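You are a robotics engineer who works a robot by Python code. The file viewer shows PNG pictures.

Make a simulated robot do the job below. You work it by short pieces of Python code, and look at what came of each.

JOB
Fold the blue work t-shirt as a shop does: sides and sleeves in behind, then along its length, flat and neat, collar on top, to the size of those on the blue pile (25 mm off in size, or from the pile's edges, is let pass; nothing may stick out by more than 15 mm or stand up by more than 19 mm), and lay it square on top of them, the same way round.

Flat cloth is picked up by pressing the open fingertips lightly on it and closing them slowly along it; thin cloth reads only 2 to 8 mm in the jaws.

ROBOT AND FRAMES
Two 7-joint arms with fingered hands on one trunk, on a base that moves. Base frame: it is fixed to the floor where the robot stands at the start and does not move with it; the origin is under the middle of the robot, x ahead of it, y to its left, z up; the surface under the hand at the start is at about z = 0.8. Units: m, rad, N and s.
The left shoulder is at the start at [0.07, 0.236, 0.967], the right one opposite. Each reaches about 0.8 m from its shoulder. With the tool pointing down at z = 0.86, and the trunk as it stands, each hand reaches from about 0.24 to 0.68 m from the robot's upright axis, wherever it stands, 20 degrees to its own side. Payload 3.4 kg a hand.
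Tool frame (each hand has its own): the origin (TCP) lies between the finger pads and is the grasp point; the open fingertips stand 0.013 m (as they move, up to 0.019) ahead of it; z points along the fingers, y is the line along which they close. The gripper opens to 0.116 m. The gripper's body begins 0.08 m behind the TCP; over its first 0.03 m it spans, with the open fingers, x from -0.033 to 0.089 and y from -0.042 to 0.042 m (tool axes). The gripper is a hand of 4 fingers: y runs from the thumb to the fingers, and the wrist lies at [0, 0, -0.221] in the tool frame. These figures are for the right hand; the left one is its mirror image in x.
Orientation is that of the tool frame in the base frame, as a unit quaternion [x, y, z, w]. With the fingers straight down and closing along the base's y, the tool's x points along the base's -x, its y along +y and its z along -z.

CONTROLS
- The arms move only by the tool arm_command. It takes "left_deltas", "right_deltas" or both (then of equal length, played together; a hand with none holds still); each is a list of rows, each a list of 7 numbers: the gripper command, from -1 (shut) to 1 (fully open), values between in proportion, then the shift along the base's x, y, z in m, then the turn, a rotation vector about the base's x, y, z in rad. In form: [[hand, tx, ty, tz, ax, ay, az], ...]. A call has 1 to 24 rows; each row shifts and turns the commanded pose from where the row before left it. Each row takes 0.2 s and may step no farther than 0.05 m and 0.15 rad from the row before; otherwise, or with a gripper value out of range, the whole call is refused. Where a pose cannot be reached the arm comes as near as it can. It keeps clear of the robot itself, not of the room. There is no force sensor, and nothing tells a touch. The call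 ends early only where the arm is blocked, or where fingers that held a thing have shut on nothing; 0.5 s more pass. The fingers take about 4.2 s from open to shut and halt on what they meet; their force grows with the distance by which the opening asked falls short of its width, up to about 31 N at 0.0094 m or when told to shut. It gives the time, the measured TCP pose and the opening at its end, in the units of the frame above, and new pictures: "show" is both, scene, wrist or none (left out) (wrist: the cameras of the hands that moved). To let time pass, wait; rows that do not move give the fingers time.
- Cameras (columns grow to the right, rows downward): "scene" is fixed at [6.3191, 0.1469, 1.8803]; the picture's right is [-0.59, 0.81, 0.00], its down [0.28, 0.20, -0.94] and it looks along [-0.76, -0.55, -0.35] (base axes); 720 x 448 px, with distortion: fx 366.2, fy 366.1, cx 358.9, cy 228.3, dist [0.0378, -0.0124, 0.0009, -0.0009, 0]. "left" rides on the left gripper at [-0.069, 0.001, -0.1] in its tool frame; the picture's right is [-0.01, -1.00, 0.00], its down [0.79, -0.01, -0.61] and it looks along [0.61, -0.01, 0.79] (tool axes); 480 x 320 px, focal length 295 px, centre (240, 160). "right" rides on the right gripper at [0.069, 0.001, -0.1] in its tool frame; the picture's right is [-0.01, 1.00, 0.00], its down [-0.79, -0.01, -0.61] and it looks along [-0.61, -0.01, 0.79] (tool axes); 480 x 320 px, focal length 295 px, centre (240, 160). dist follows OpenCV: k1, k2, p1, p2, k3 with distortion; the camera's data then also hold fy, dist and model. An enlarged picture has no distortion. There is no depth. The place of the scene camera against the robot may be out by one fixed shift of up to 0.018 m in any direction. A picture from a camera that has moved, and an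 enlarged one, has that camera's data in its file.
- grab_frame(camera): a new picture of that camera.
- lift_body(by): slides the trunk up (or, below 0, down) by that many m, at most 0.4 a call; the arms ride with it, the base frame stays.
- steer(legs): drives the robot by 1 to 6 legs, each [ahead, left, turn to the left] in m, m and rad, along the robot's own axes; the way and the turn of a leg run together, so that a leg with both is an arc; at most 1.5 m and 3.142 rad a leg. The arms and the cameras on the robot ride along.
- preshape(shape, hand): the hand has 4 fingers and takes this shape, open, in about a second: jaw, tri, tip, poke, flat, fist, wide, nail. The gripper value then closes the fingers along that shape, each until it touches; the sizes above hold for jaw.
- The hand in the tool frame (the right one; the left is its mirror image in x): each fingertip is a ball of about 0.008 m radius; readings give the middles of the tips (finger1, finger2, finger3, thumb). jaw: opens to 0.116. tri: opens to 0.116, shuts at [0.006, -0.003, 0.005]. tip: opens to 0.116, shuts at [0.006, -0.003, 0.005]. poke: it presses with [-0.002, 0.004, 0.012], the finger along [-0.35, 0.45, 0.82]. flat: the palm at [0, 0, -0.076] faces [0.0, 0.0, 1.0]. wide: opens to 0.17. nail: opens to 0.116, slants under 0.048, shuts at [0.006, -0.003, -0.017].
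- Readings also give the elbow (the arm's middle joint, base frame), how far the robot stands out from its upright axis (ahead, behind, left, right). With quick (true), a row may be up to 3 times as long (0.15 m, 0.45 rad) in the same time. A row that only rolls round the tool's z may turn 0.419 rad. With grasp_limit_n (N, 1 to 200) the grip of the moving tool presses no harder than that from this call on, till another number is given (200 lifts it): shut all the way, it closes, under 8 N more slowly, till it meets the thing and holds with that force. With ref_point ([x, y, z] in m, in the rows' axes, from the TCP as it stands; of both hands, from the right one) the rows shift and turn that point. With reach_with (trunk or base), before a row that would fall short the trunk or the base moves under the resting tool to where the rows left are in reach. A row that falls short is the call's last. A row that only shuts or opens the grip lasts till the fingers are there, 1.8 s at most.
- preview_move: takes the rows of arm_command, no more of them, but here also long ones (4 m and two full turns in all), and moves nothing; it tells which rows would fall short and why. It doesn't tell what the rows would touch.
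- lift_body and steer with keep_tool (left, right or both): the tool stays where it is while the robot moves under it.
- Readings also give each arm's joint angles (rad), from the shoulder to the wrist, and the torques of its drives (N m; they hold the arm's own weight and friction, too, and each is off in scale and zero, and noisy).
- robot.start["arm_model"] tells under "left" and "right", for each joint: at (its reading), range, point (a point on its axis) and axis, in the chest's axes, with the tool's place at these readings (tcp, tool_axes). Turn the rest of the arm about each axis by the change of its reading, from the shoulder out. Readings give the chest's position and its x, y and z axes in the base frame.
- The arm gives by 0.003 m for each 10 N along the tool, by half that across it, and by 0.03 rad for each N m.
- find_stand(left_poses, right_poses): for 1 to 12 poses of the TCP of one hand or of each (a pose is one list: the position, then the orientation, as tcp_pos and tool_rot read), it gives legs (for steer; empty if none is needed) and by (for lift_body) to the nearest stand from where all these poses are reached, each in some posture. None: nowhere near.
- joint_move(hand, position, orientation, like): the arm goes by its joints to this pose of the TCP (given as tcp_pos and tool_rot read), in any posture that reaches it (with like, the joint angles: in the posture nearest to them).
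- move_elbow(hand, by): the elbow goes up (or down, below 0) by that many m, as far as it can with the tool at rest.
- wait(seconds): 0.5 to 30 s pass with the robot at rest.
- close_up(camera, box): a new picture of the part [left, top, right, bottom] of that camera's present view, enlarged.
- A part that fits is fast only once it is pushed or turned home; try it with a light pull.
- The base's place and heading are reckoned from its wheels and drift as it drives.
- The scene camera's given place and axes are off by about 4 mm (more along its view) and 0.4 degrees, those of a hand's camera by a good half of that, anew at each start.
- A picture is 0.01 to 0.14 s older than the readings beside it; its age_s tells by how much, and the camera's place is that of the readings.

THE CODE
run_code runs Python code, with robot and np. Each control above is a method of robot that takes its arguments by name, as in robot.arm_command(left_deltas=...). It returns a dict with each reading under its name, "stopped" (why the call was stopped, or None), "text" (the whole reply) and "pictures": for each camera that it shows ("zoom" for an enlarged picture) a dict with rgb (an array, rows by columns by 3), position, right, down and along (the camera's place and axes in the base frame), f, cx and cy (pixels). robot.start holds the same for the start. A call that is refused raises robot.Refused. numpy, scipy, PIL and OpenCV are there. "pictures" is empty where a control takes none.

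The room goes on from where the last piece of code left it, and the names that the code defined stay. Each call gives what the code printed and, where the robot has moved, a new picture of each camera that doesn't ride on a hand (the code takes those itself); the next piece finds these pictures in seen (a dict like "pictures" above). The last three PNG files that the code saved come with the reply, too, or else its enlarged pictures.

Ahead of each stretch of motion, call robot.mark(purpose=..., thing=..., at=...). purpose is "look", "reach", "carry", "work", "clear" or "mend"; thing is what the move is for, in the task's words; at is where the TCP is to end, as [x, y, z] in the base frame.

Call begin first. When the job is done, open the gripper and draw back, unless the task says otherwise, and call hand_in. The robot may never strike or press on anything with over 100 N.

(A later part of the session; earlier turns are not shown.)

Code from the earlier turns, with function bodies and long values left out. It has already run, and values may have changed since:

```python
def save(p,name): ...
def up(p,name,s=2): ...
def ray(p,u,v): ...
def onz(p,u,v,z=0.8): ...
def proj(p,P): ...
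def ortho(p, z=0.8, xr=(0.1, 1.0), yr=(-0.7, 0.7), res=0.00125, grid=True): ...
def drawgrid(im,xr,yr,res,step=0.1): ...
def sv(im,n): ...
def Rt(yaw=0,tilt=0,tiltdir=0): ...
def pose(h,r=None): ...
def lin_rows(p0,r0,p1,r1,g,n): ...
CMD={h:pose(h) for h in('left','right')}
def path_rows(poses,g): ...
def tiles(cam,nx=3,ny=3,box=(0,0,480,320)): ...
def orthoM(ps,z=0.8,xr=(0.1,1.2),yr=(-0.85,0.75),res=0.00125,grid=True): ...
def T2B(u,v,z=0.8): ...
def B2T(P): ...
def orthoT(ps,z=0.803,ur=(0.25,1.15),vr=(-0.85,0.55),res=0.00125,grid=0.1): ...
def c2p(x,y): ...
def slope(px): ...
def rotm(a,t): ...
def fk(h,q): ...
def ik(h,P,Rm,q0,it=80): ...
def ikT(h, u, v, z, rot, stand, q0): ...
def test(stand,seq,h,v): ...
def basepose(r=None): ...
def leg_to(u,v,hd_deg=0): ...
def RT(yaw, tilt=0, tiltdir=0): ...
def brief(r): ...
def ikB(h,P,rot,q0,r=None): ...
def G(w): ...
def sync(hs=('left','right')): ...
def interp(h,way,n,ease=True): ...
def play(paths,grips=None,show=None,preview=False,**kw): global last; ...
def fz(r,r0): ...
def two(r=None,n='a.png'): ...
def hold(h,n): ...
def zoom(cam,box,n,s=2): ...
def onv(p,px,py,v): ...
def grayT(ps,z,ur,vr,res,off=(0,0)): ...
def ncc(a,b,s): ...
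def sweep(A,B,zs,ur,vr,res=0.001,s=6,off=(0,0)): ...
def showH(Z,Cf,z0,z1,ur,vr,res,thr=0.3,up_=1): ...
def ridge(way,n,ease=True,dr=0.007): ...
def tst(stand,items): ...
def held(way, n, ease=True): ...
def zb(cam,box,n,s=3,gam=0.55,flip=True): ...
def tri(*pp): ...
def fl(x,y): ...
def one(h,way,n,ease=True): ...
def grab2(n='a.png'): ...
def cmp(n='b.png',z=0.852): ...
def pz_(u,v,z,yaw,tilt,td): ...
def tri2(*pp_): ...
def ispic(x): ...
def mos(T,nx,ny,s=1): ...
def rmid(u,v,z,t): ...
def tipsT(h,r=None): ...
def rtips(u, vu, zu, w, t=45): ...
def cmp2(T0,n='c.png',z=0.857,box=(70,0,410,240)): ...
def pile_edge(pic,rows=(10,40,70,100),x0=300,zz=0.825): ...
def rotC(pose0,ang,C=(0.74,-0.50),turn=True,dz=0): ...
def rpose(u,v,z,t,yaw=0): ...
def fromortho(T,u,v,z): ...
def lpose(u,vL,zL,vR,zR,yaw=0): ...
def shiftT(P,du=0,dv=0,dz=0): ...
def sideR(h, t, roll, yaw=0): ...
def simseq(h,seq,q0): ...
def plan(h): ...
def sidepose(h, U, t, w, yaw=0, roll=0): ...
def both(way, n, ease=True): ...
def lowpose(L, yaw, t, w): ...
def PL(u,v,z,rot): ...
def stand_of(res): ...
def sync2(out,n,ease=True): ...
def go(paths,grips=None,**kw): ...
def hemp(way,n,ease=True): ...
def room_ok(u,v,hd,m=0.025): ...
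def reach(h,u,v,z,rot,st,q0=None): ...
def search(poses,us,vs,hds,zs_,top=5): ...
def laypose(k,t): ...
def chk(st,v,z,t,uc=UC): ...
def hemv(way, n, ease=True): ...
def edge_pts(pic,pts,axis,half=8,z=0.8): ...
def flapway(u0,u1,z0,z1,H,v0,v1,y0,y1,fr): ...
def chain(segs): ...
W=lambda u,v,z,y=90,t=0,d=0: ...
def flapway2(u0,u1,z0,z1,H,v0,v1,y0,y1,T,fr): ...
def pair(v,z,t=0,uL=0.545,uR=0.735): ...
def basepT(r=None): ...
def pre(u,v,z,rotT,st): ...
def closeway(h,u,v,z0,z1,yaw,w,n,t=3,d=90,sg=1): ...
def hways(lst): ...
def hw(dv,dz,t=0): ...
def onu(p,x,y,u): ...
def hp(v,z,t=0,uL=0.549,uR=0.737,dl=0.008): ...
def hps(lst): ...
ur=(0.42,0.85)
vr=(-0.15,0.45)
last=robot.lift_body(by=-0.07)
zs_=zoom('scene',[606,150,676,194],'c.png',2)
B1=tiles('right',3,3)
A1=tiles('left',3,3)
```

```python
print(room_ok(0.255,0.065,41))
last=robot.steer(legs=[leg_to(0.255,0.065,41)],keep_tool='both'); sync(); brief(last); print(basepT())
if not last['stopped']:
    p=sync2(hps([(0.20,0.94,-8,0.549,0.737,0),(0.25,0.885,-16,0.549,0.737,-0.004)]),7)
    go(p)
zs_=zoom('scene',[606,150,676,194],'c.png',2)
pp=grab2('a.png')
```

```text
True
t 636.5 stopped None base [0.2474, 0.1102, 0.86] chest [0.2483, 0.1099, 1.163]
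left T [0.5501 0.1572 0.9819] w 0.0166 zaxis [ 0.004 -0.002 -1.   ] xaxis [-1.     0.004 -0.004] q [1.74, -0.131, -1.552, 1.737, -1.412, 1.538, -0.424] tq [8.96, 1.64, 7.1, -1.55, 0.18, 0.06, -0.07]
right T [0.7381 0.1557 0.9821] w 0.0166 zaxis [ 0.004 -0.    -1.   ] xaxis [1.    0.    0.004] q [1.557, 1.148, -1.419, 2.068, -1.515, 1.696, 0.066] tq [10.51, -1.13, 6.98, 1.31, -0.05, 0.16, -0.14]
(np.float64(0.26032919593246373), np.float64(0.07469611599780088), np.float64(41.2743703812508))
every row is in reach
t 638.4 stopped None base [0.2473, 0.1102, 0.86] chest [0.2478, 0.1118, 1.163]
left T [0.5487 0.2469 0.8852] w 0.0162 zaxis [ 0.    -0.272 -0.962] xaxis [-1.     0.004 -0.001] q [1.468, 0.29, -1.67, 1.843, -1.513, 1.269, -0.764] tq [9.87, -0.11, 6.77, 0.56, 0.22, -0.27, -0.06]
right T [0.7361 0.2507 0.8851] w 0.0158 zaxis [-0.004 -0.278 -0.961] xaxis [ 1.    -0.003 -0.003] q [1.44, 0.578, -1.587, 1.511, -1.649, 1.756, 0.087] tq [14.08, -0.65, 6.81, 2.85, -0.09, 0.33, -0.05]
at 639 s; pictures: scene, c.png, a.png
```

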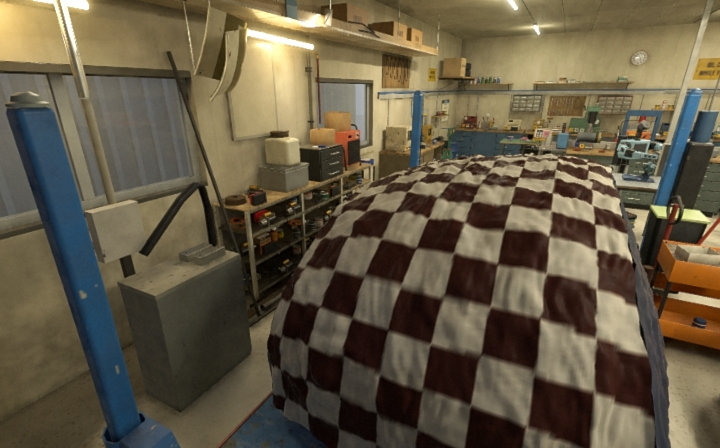

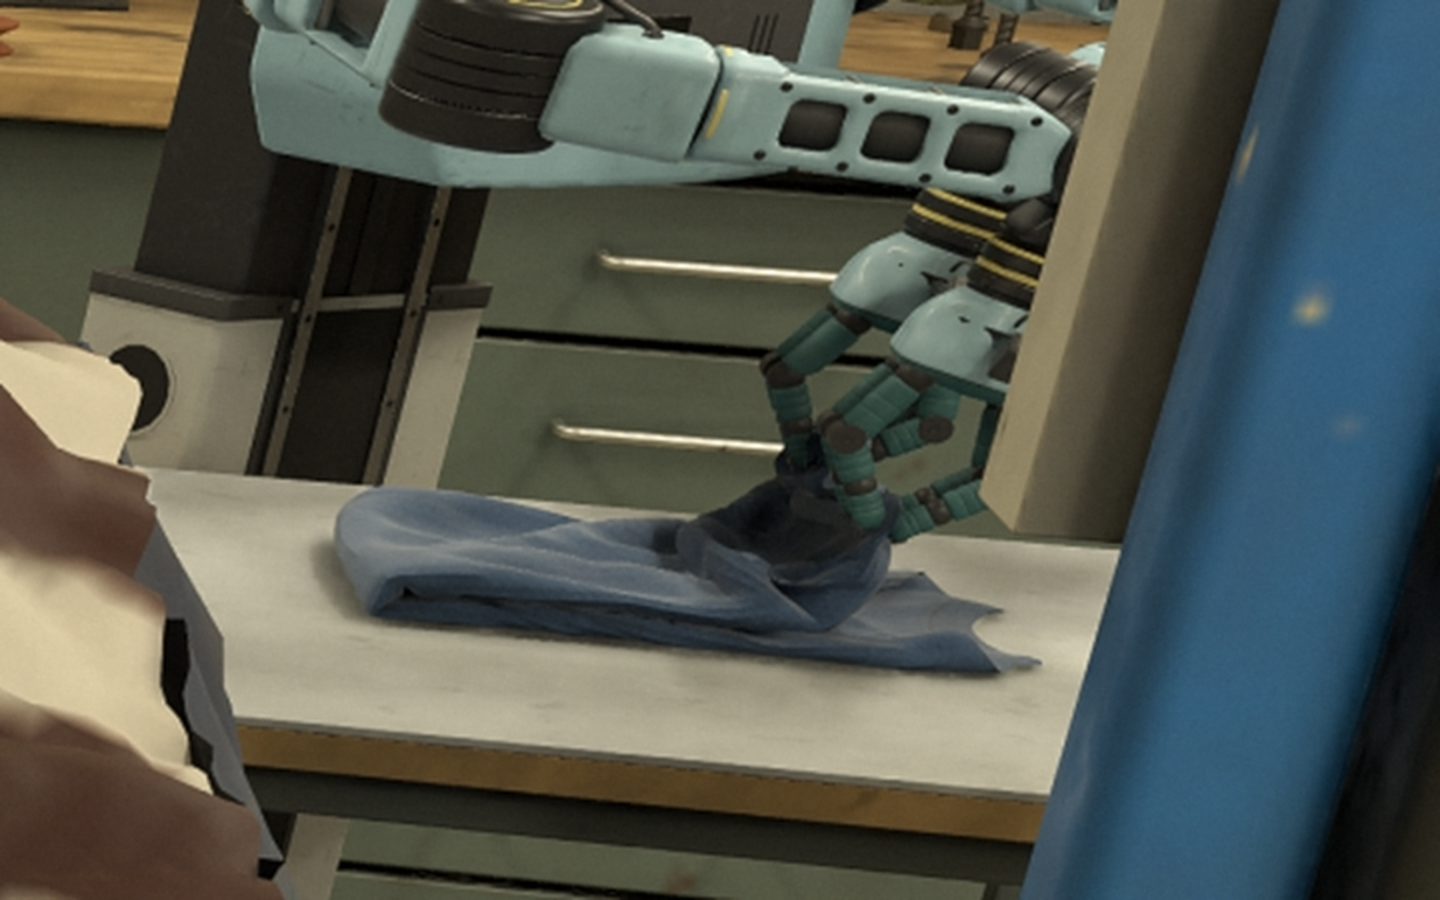

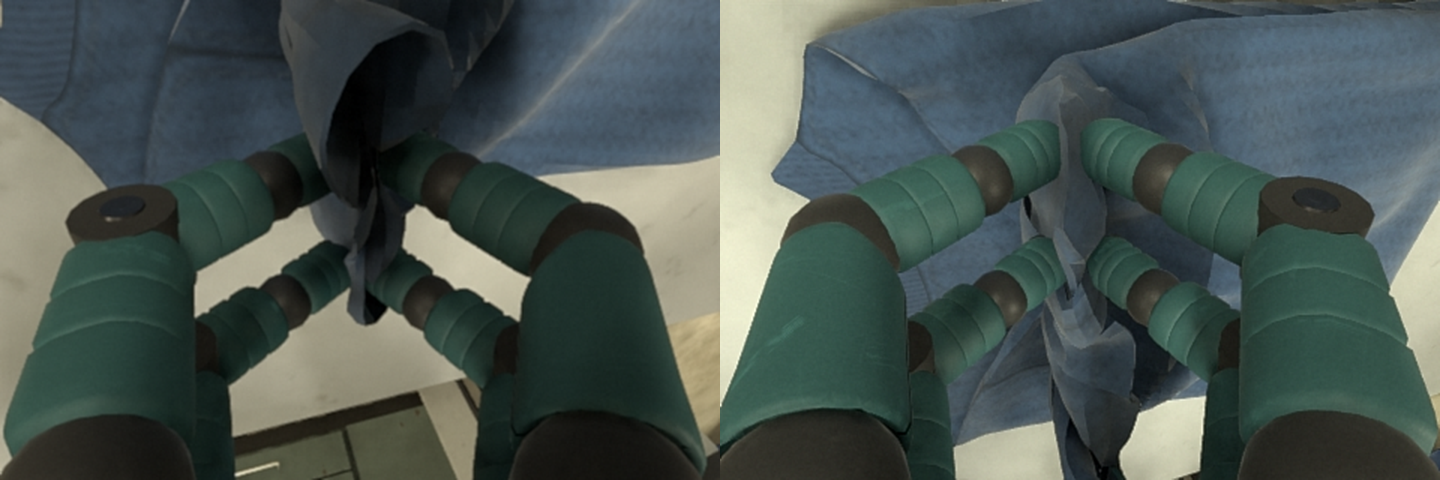

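```python
p=sync2(hps([(0.28,0.858,-22,0.549,0.737,-0.008),(0.297,0.836,-26,0.549,0.737,-0.009)]),5)
go(p)
zs_=zoom('scene',[606,150,676,194],'c.png',2)
pp=grab2('a.png')
```

```text
every row is in reach
t 640.1 stopped None base [0.2473, 0.1102, 0.86] chest [0.2475, 0.1118, 1.163]
left T [0.5478 0.2886 0.8361] w 0.0158 zaxis [ 0.002 -0.436 -0.9  ] xaxis [-1.     0.001 -0.003] q [1.309, 0.442, -1.667, 1.733, -1.447, 1.166, -1.077] tq [10.64, 0.25, 6.52, 0.82, 0.35, -0.13, -0.07]
right T [0.7366 0.2981 0.8364] w 0.0158 zaxis [-0.002 -0.441 -0.897] xaxis [ 1.    -0.    -0.002] q [1.374, 0.185, -1.672, 0.941, -1.684, 1.799, -0.079] tq [16.51, -1.04, 5.02, 2.46, -0.2, 0.43, -0.05]
at 640 s; pictures: scene, c.png, a.png
```

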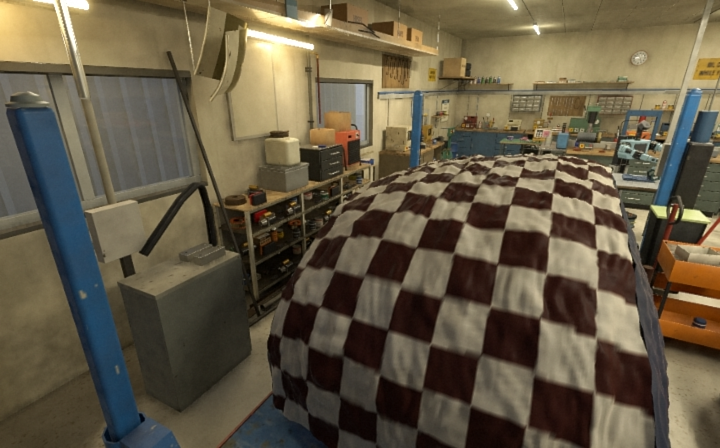

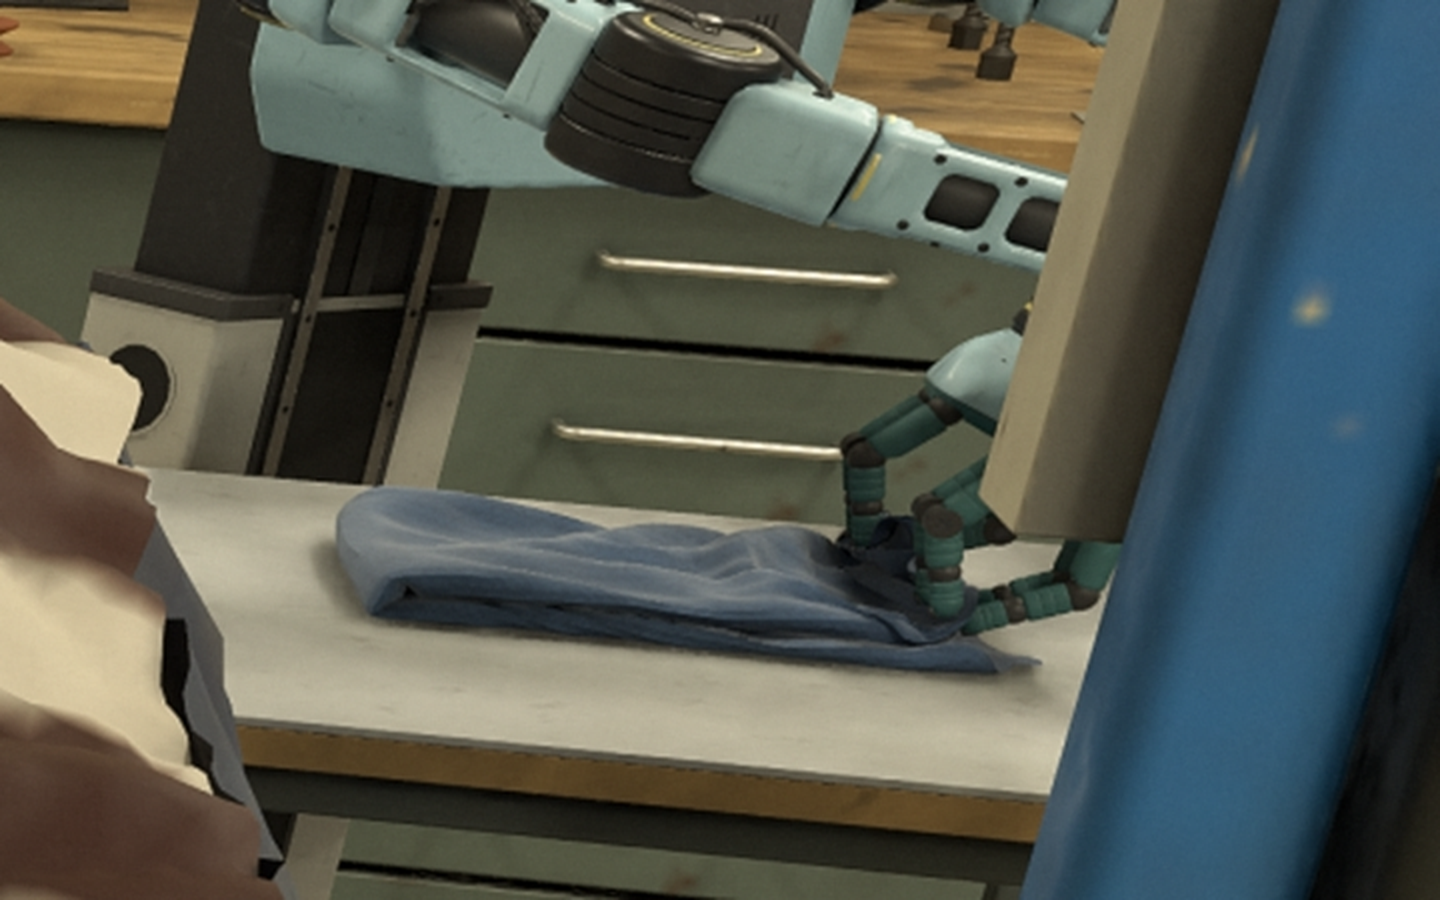

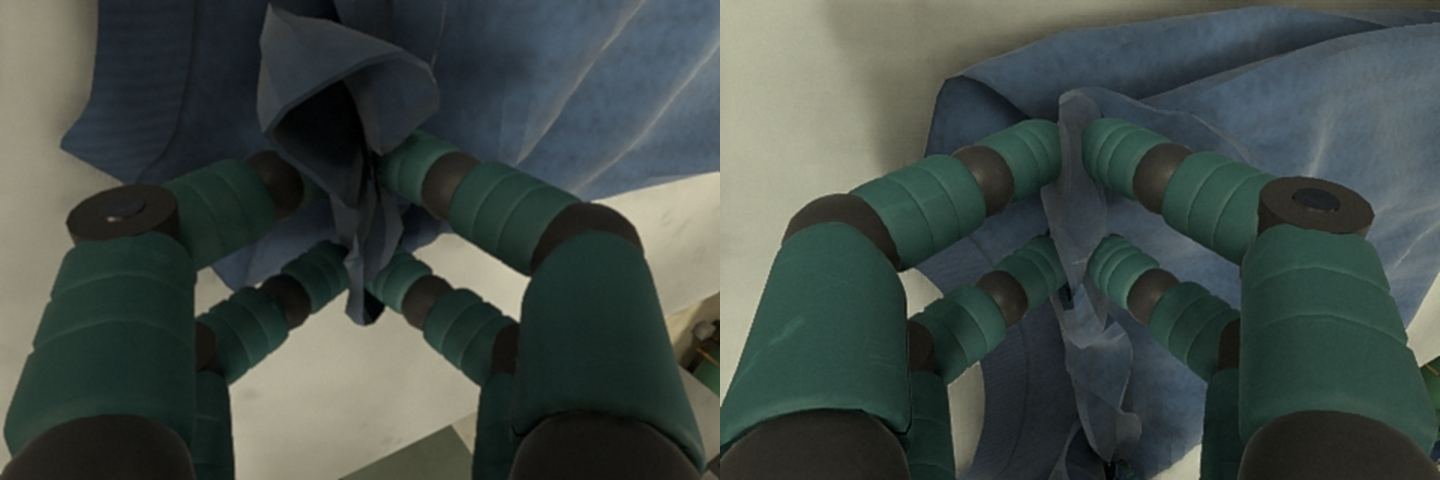

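```python
p=chain([(hps([(0.299,0.833,-24,0.549,0.737,-0.009)]),3,False),
         (hps([(0.308,0.831,-18,0.549,0.737,-0.008)]),3,False),
         (hps([(0.36,0.830,0,0.549,0.737,0.0)]),6,False),
         (hps([(0.35,0.87,0,0.547,0.739,0.0),(0.305,0.895,0,0.545,0.742,0.0)]),5,True)])
g=[G(0.022)]*12+[G(0.05)]*5
go(p,{'left':g,'right':g})
zs_=zoom('scene',[606,150,676,194],'c.png',2)
pp=grab2('a.png')
```

```text
every row is in reach
t 644.1 stopped None base [0.2473, 0.1102, 0.86] chest [0.248, 0.111, 1.1633]
left T [0.5444 0.3057 0.8946] w 0.0497 zaxis [ 0.     0.006 -1.   ] xaxis [-1. -0. -0.] q [1.587, 0.29, -1.726, 1.874, -1.609, 1.424, -0.702] tq [10.75, -0.16, 6.46, -0.69, 0.18, -0.15, 0.03]
right T [0.7417 0.3055 0.8947] w 0.05 zaxis [ 0.004 -0.002 -1.   ] xaxis [1.    0.002 0.004] q [1.426, 0.602, -1.515, 1.534, -1.695, 1.541, 0.073] tq [15.16, -0.27, 7.26, 2.5, 0.1, 0.15, -0.16]
at 644 s; pictures: scene, c.png, a.png
```

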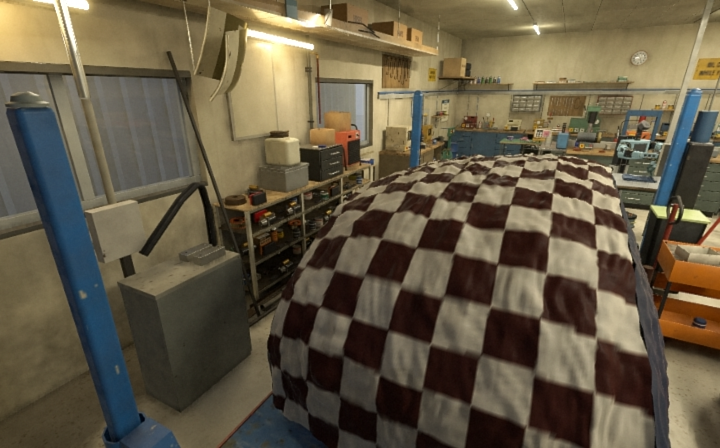

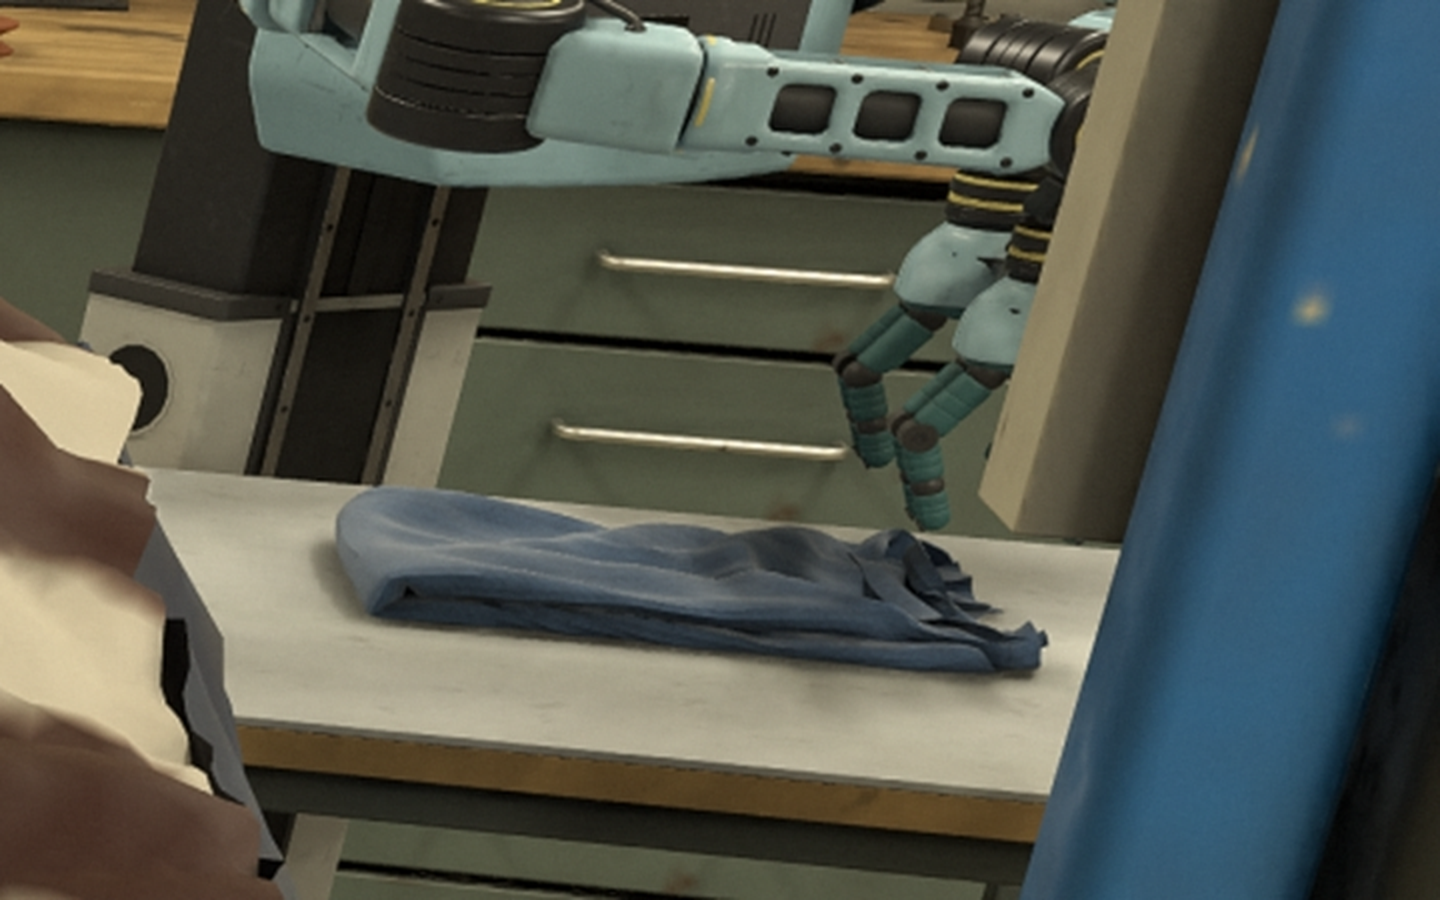

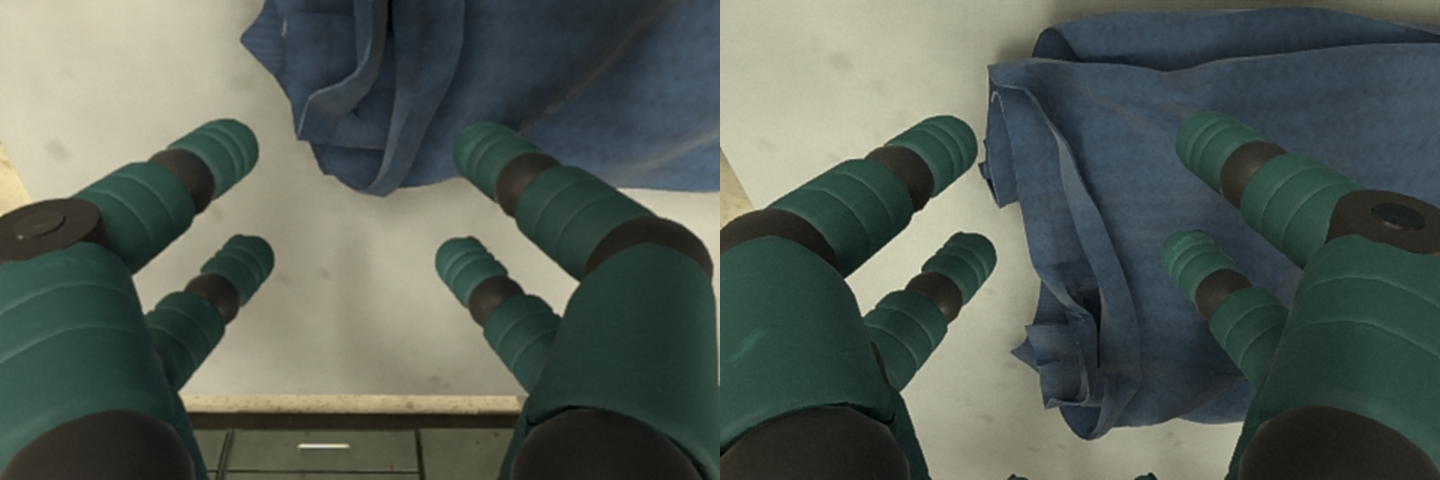

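```python
B1=tiles('right',3,3); A1=tiles('left',3,3)
ur=(0.47,0.80);vr=(0.16,0.40)
sv(np.hstack([orthoT(A1,0.815,ur,vr,0.000333,0.025),orthoT(B1,0.815,ur,vr,0.000333,0.025)]),'b.png')
z1=zoom('left',[140,0,350,140],'a.png')
z2=zoom('right',[130,0,400,300],'c.png',3)
```

```text
at 644 s; pictures: b.png, a.png, c.png
```

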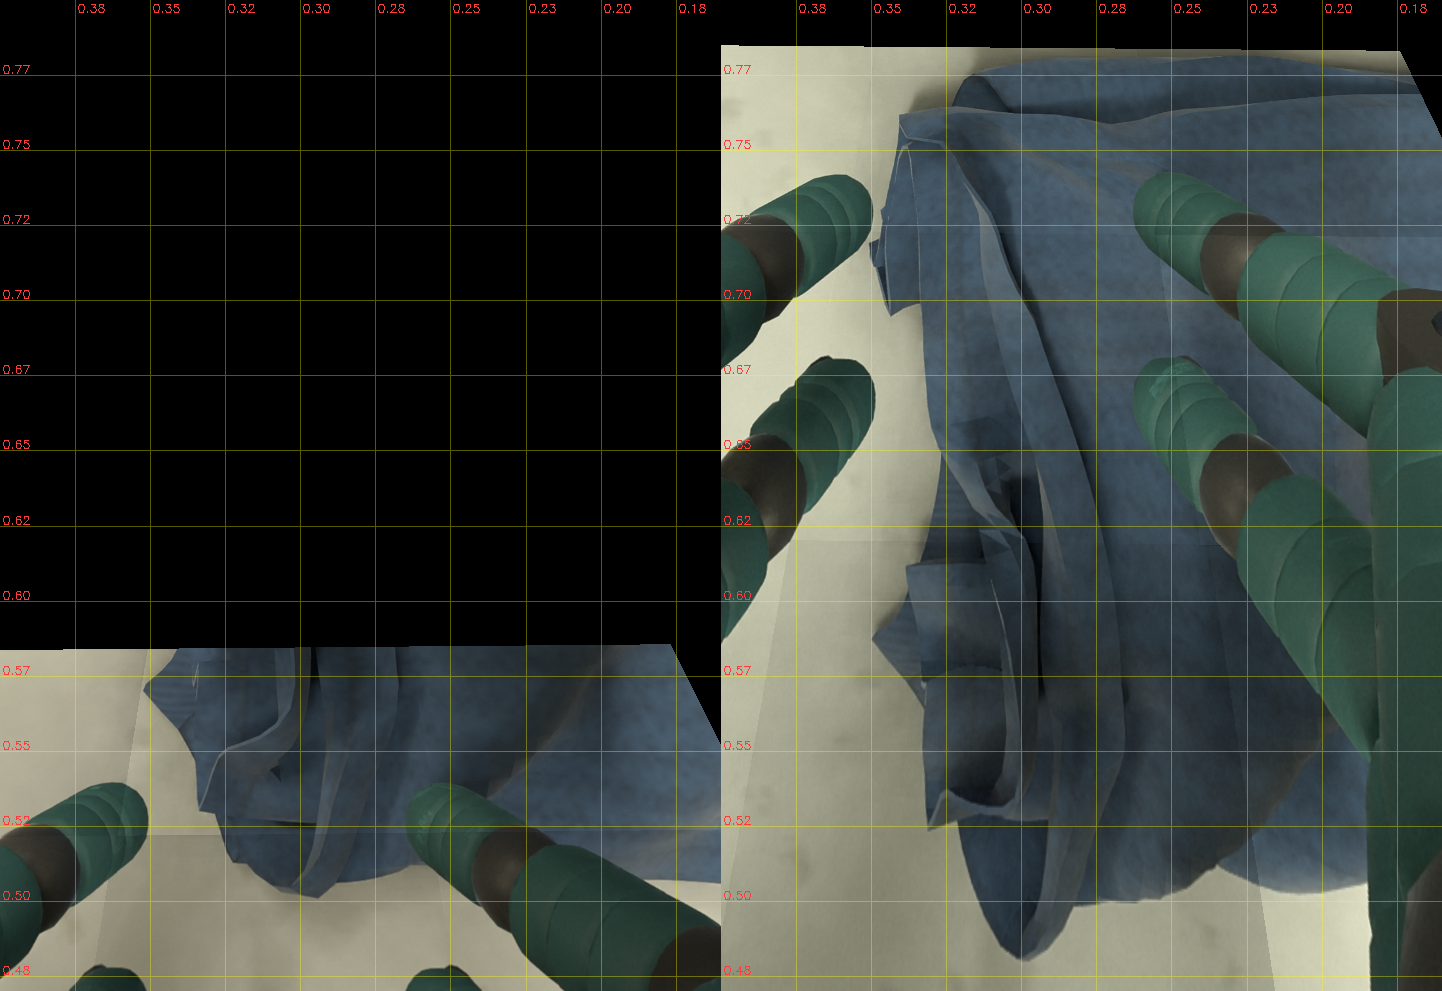

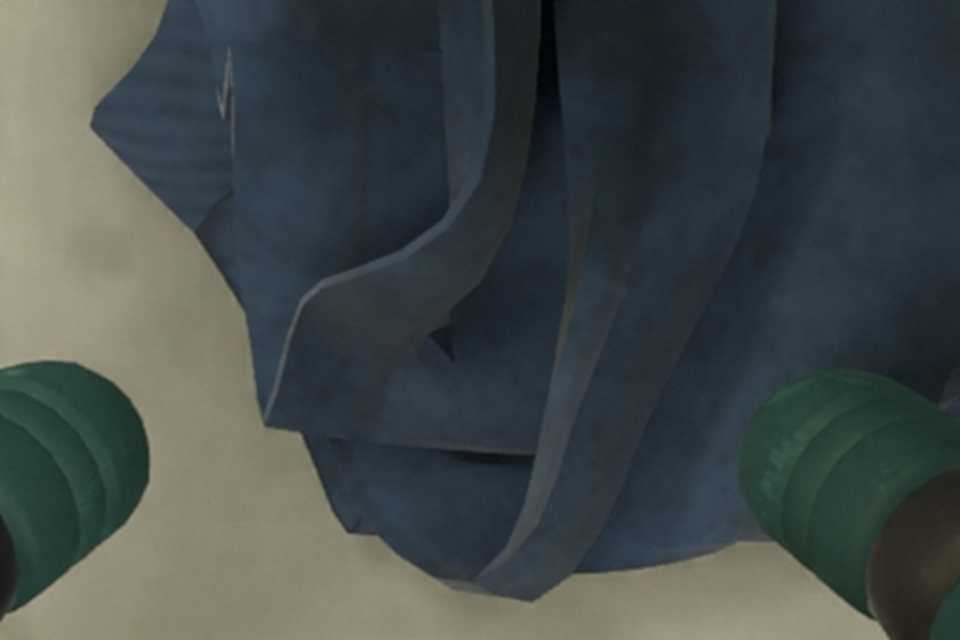

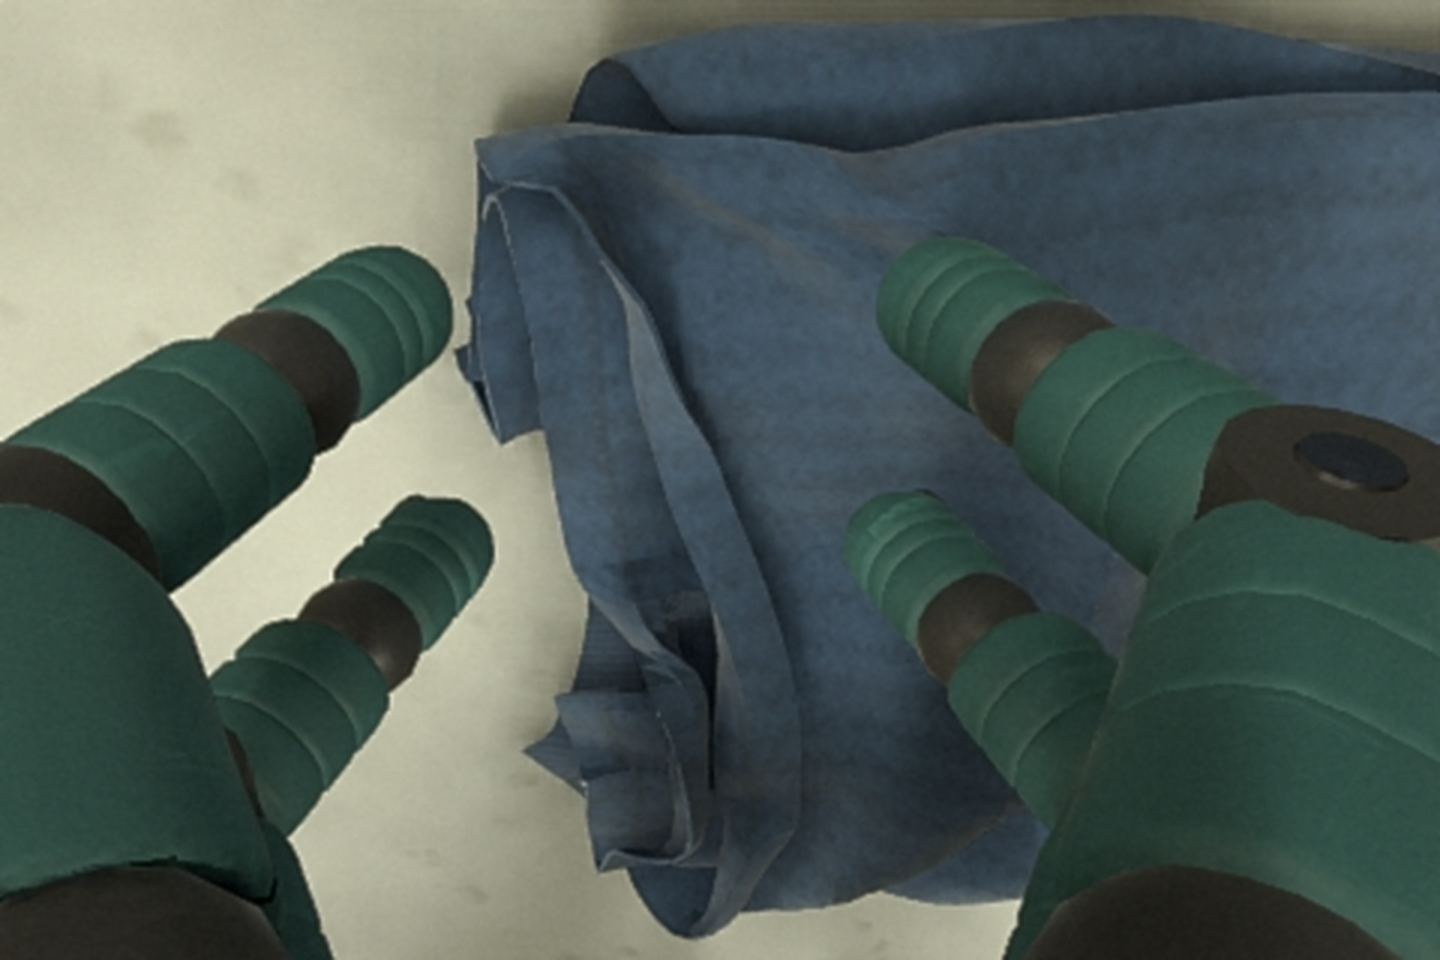

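```python
def inner(u,v,z,yaw,t,w=0.05):
    # TCP pose so that the -v side tips' centre is at (u,v,z); tool leans toward +v by t
    a=np.radians(t); hy=w/2+0.008
    return W(u,v+hy*np.cos(a)-0.005*np.sin(a),z+hy*np.sin(a)+0.005*np.cos(a),yaw,t,90)
r0=last
p=chain([({'left':[inner(0.562,0.272,0.845,0,10),inner(0.562,0.273,0.826,0,10)],'right':[inner(0.712,0.295,0.845,180,10),inner(0.712,0.297,0.826,180,10)]},5,True),
         ({'left':[inner(0.562,0.335,0.824,0,10)],'right':[inner(0.712,0.345,0.824,180,10)]},6,False),
         ({'left':[inner(0.556,0.33,0.86,0,6),inner(0.54,0.28,0.875,0,3)],'right':[inner(0.72,0.34,0.86,180,6),inner(0.745,0.285,0.875,180,3)]},5,True)])
go(p)
zs_=zoom('scene',[606,150,676,194],'c.png',2)
pp=grab2('a.png')
```

```text
every row is in reach
t 647.8 stopped None base [0.2473, 0.1102, 0.86] chest [0.2479, 0.1112, 1.1633]
left T [0.5392 0.3132 0.8818] w 0.0497 zaxis [-0.     0.052 -0.999] xaxis [-1.    -0.003  0.   ] q [1.592, 0.284, -1.773, 1.888, -1.649, 1.419, -0.674] tq [10.04, 0.91, 6.9, -0.17, 0.09, -0.04, 0.01]
right T [0.7449 0.3186 0.8818] w 0.05 zaxis [-0.002  0.054 -0.999] xaxis [ 1.     0.003 -0.002] q [1.388, 0.597, -1.499, 1.51, -1.724, 1.475, 0.056] tq [15.37, -0.46, 7.09, 2.62, 0.1, 0.08, -0.15]
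at 648 s; pictures: scene, c.png, a.png
```

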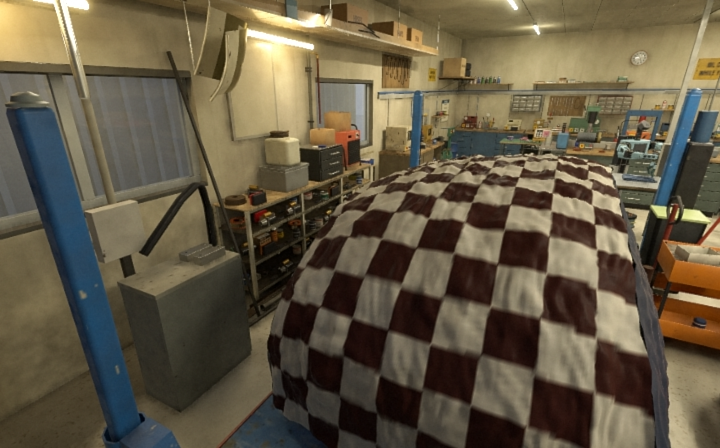

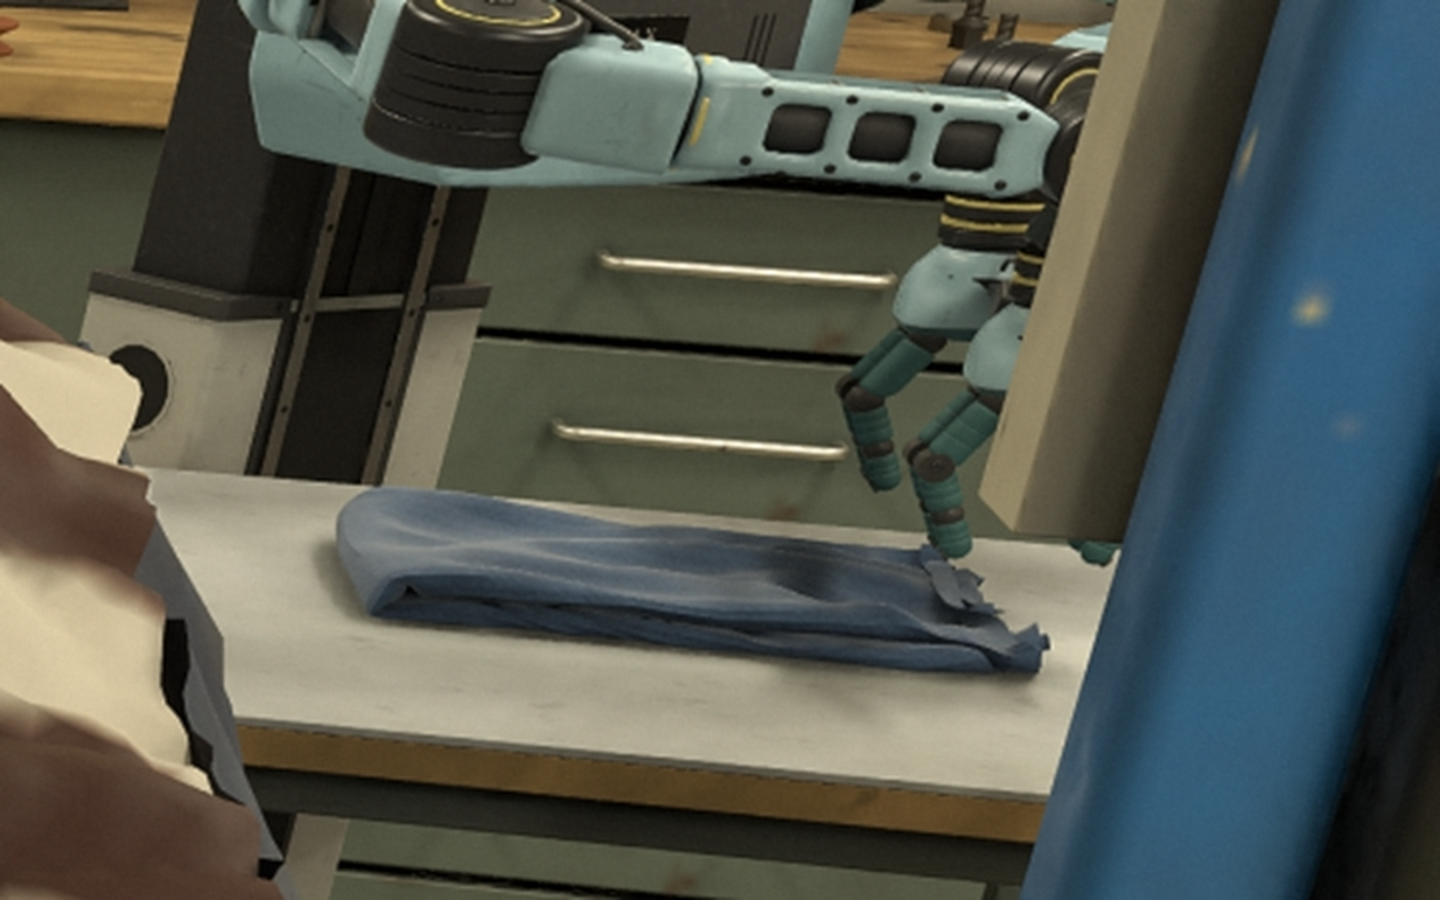

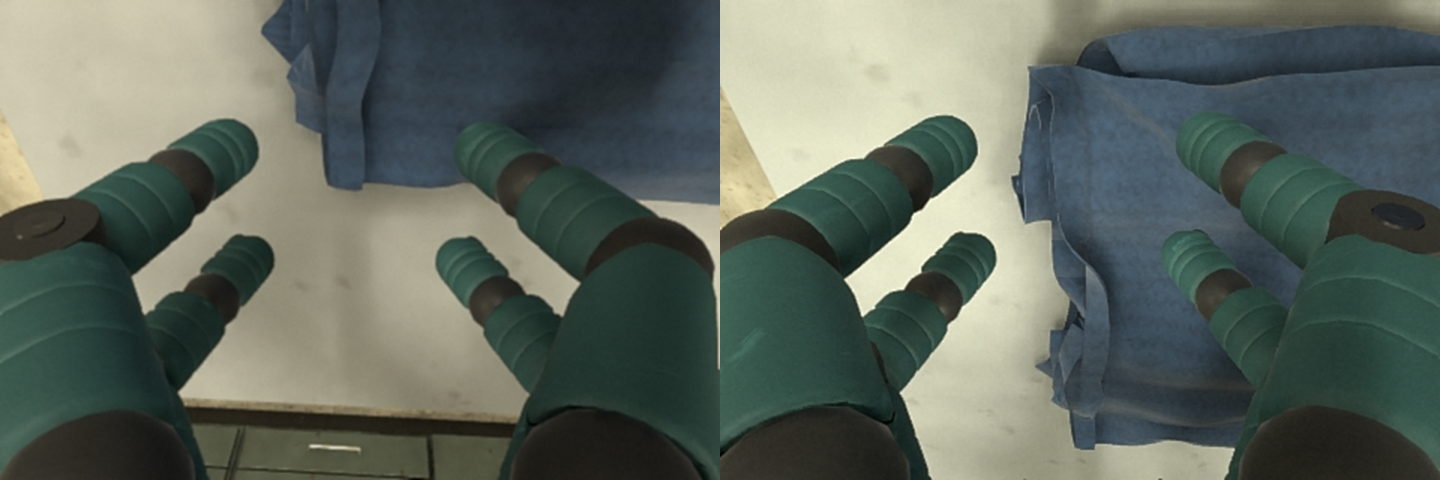

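```python
B1=tiles('right',3,3); A1=tiles('left',3,3)
ur=(0.47,0.80);vr=(0.16,0.40)
sv(np.hstack([orthoT(A1,0.812,ur,vr,0.000333,0.025),orthoT(B1,0.812,ur,vr,0.000333,0.025)]),'b.png')
for n_,x,y,u in(('far sh',990,668,0.77),('far hem',1040,668,0.76),('fold far',368,610,0.77),('near tip',1002,611,0.575),('fold near?',336,525,0.54),('loop top',380,490,0.52),('far loop top',400,575,0.765)):
    print(n_,onu(zs_,x/2,y/2,u))
```

```text
far sh [0.77  0.339 0.848]
far hem [0.76  0.365 0.848]
fold far [0.77  0.034 0.849]
near tip [0.575 0.376 0.846]
fold near? [0.54  0.038 0.858]
loop top [0.52  0.059 0.878]
far loop top [0.765 0.046 0.871]
at 648 s; pictures: b.png
```

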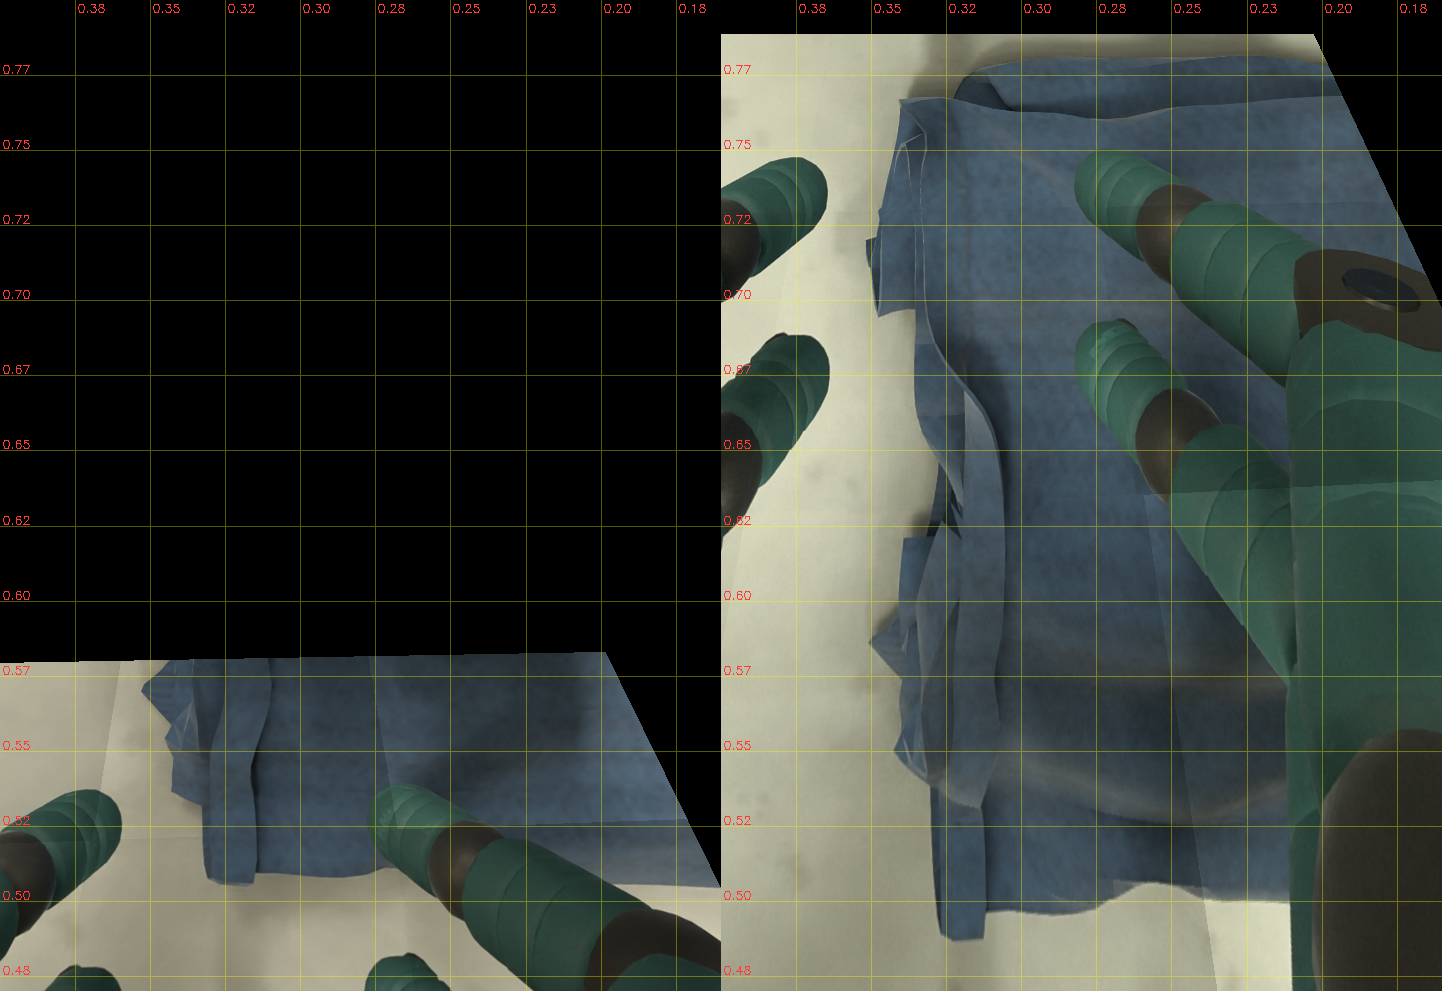

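```python
robot.mark(purpose='reach',thing='blue work t-shirt (both shoulders)',at=list(T2B(0.752,0.32,0.819)))
def bytips(u,vi,zi,d,zo,yaw):
    # inner (-v) tips' centre at (u,vi,zi); outer tips d further along +v at height zo
    a=np.arcsin(np.clip((zo-zi)/d,-0.18,0.18)); hy=d/2
    return W(u,vi+hy*np.cos(a)-0.005*np.sin(a),zi+hy*np.sin(a)+0.005*np.cos(a),yaw,np.degrees(a),90)
r0=last
p=chain([({'left':[bytips(0.535,0.287,0.838,0.068,0.832,0)],'right':[bytips(0.752,0.286,0.838,0.072,0.832,180)]},3,True),
         ({'left':[bytips(0.535,0.287,0.8175,0.068,0.8108,0)],'right':[bytips(0.752,0.286,0.8175,0.072,0.8108,180)]},3,False)])
go(p,{'left':G(0.053),'right':G(0.056)})
print(fz(last,r0)); print(tipsT('left'));print(tipsT('right'))
pp=grab2('a.png')
```

```text
every row is in reach
t 649.6 stopped None base [0.2473, 0.1102, 0.86] chest [0.2476, 0.1115, 1.1633]
left T [0.5347 0.3216 0.8195] w 0.0529 zaxis [ 0.001 -0.096 -0.995] xaxis [-1.    -0.001 -0.001] q [1.445, 0.377, -1.822, 1.831, -1.7, 1.246, -0.812] tq [9.82, -0.44, 6.12, -0.04, 0.08, -0.05, -0.08]
right T [0.7516 0.323  0.8197] w 0.0558 zaxis [-0.    -0.092 -0.996] xaxis [ 1.     0.001 -0.   ] q [1.325, 0.419, -1.576, 1.229, -1.754, 1.487, -0.026] tq [15.18, -1.22, 6.41, 2.67, 0.03, 0.02, -0.14]
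{'left': 1.4, 'right': 0.9}
[[0.5535 0.3556 0.8103]
 [0.5153 0.3552 0.8106]
 [0.5152 0.2879 0.8195]
 [0.5525 0.2859 0.8176]]
[[0.7707 0.287  0.8181]
 [0.7333 0.2864 0.8175]
 [0.7324 0.3581 0.8108]
 [0.7699 0.3581 0.8111]]
at 650 s; pictures: scene, a.png
```

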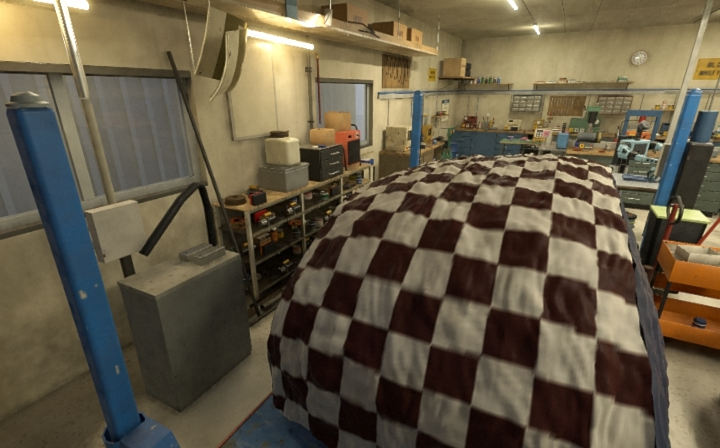

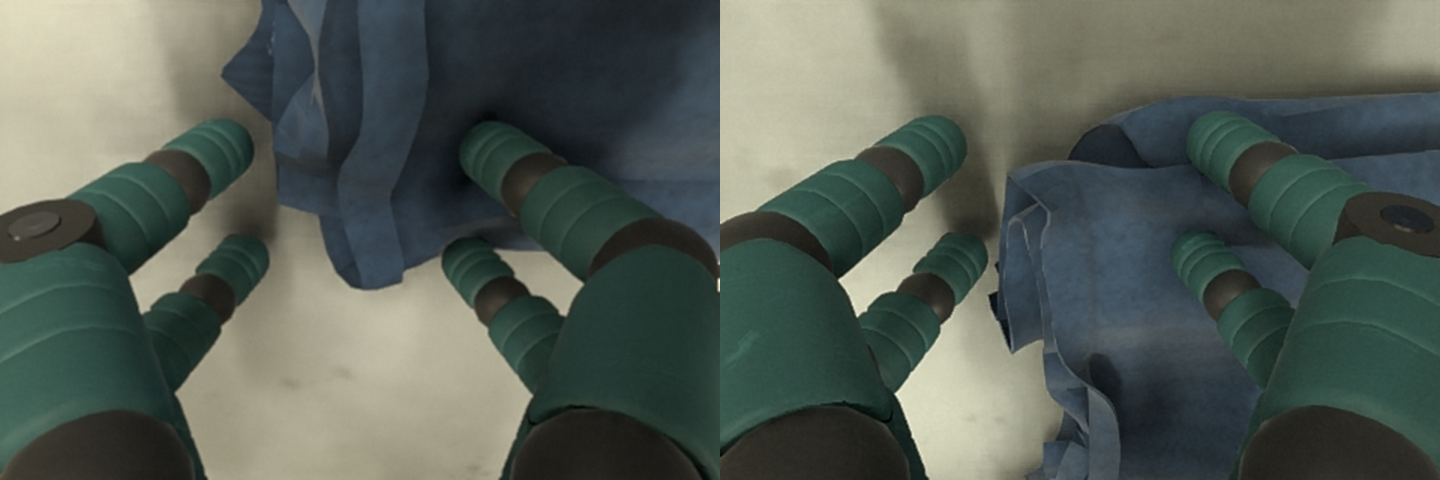

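```python
n=13
def closeway2(h,u,vi,d0,yaw,n):
    out=[CMD[h]]
    for i in range(1,n+1):
        d=max(0.023,d0-0.0055*max(0,i-1.5))
        out.append(bytips(u,vi,0.8158,d,0.8100,yaw))
    g=[G(max(0,d0-0.016-0.0055*i)) for i in range(1,n+1)]
    return out,g
pl,gl=closeway2('left',0.535,0.287,0.0685,0,n)
pr,gr=closeway2('right',0.752,0.286,0.072,180,n)
go({'left':pl,'right':pr},{'left':gl,'right':gr})
print(fz(last,r0)); print(tipsT('left'));print(tipsT('right'))
pp=grab2('a.png')
```

```text
every row is in reach
t 652.4 stopped None base [0.2473, 0.1102, 0.86] chest [0.2476, 0.1118, 1.1633]
left T [0.5348 0.2998 0.8185] w 0.0162 zaxis [ 0.002 -0.18  -0.984] xaxis [-1.    -0.001 -0.001] q [1.408, 0.374, -1.798, 1.827, -1.663, 1.21, -0.827] tq [10.24, -0.97, 6.16, 0.5, 0.17, -0.23, -0.05]
right T [0.7516 0.2994 0.8189] w 0.0094 zaxis [-0.003 -0.182 -0.983] xaxis [ 1.     0.001 -0.003] q [1.33, 0.433, -1.599, 1.244, -1.742, 1.56, -0.024] tq [15.31, -0.28, 6.35, 2.75, 0.02, 0.38, -0.1]
{'left': 0.3, 'right': 0.8}
[[0.5534 0.3054 0.8169]
 [0.5161 0.3067 0.8165]
 [0.5159 0.2935 0.8183]
 [0.5534 0.2889 0.8191]]
[[0.7703 0.2964 0.8191]
 [0.7327 0.2911 0.8173]
 [0.7324 0.3081 0.8146]
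 [0.7703 0.3065 0.8167]]
at 652 s; pictures: scene, a.png
```

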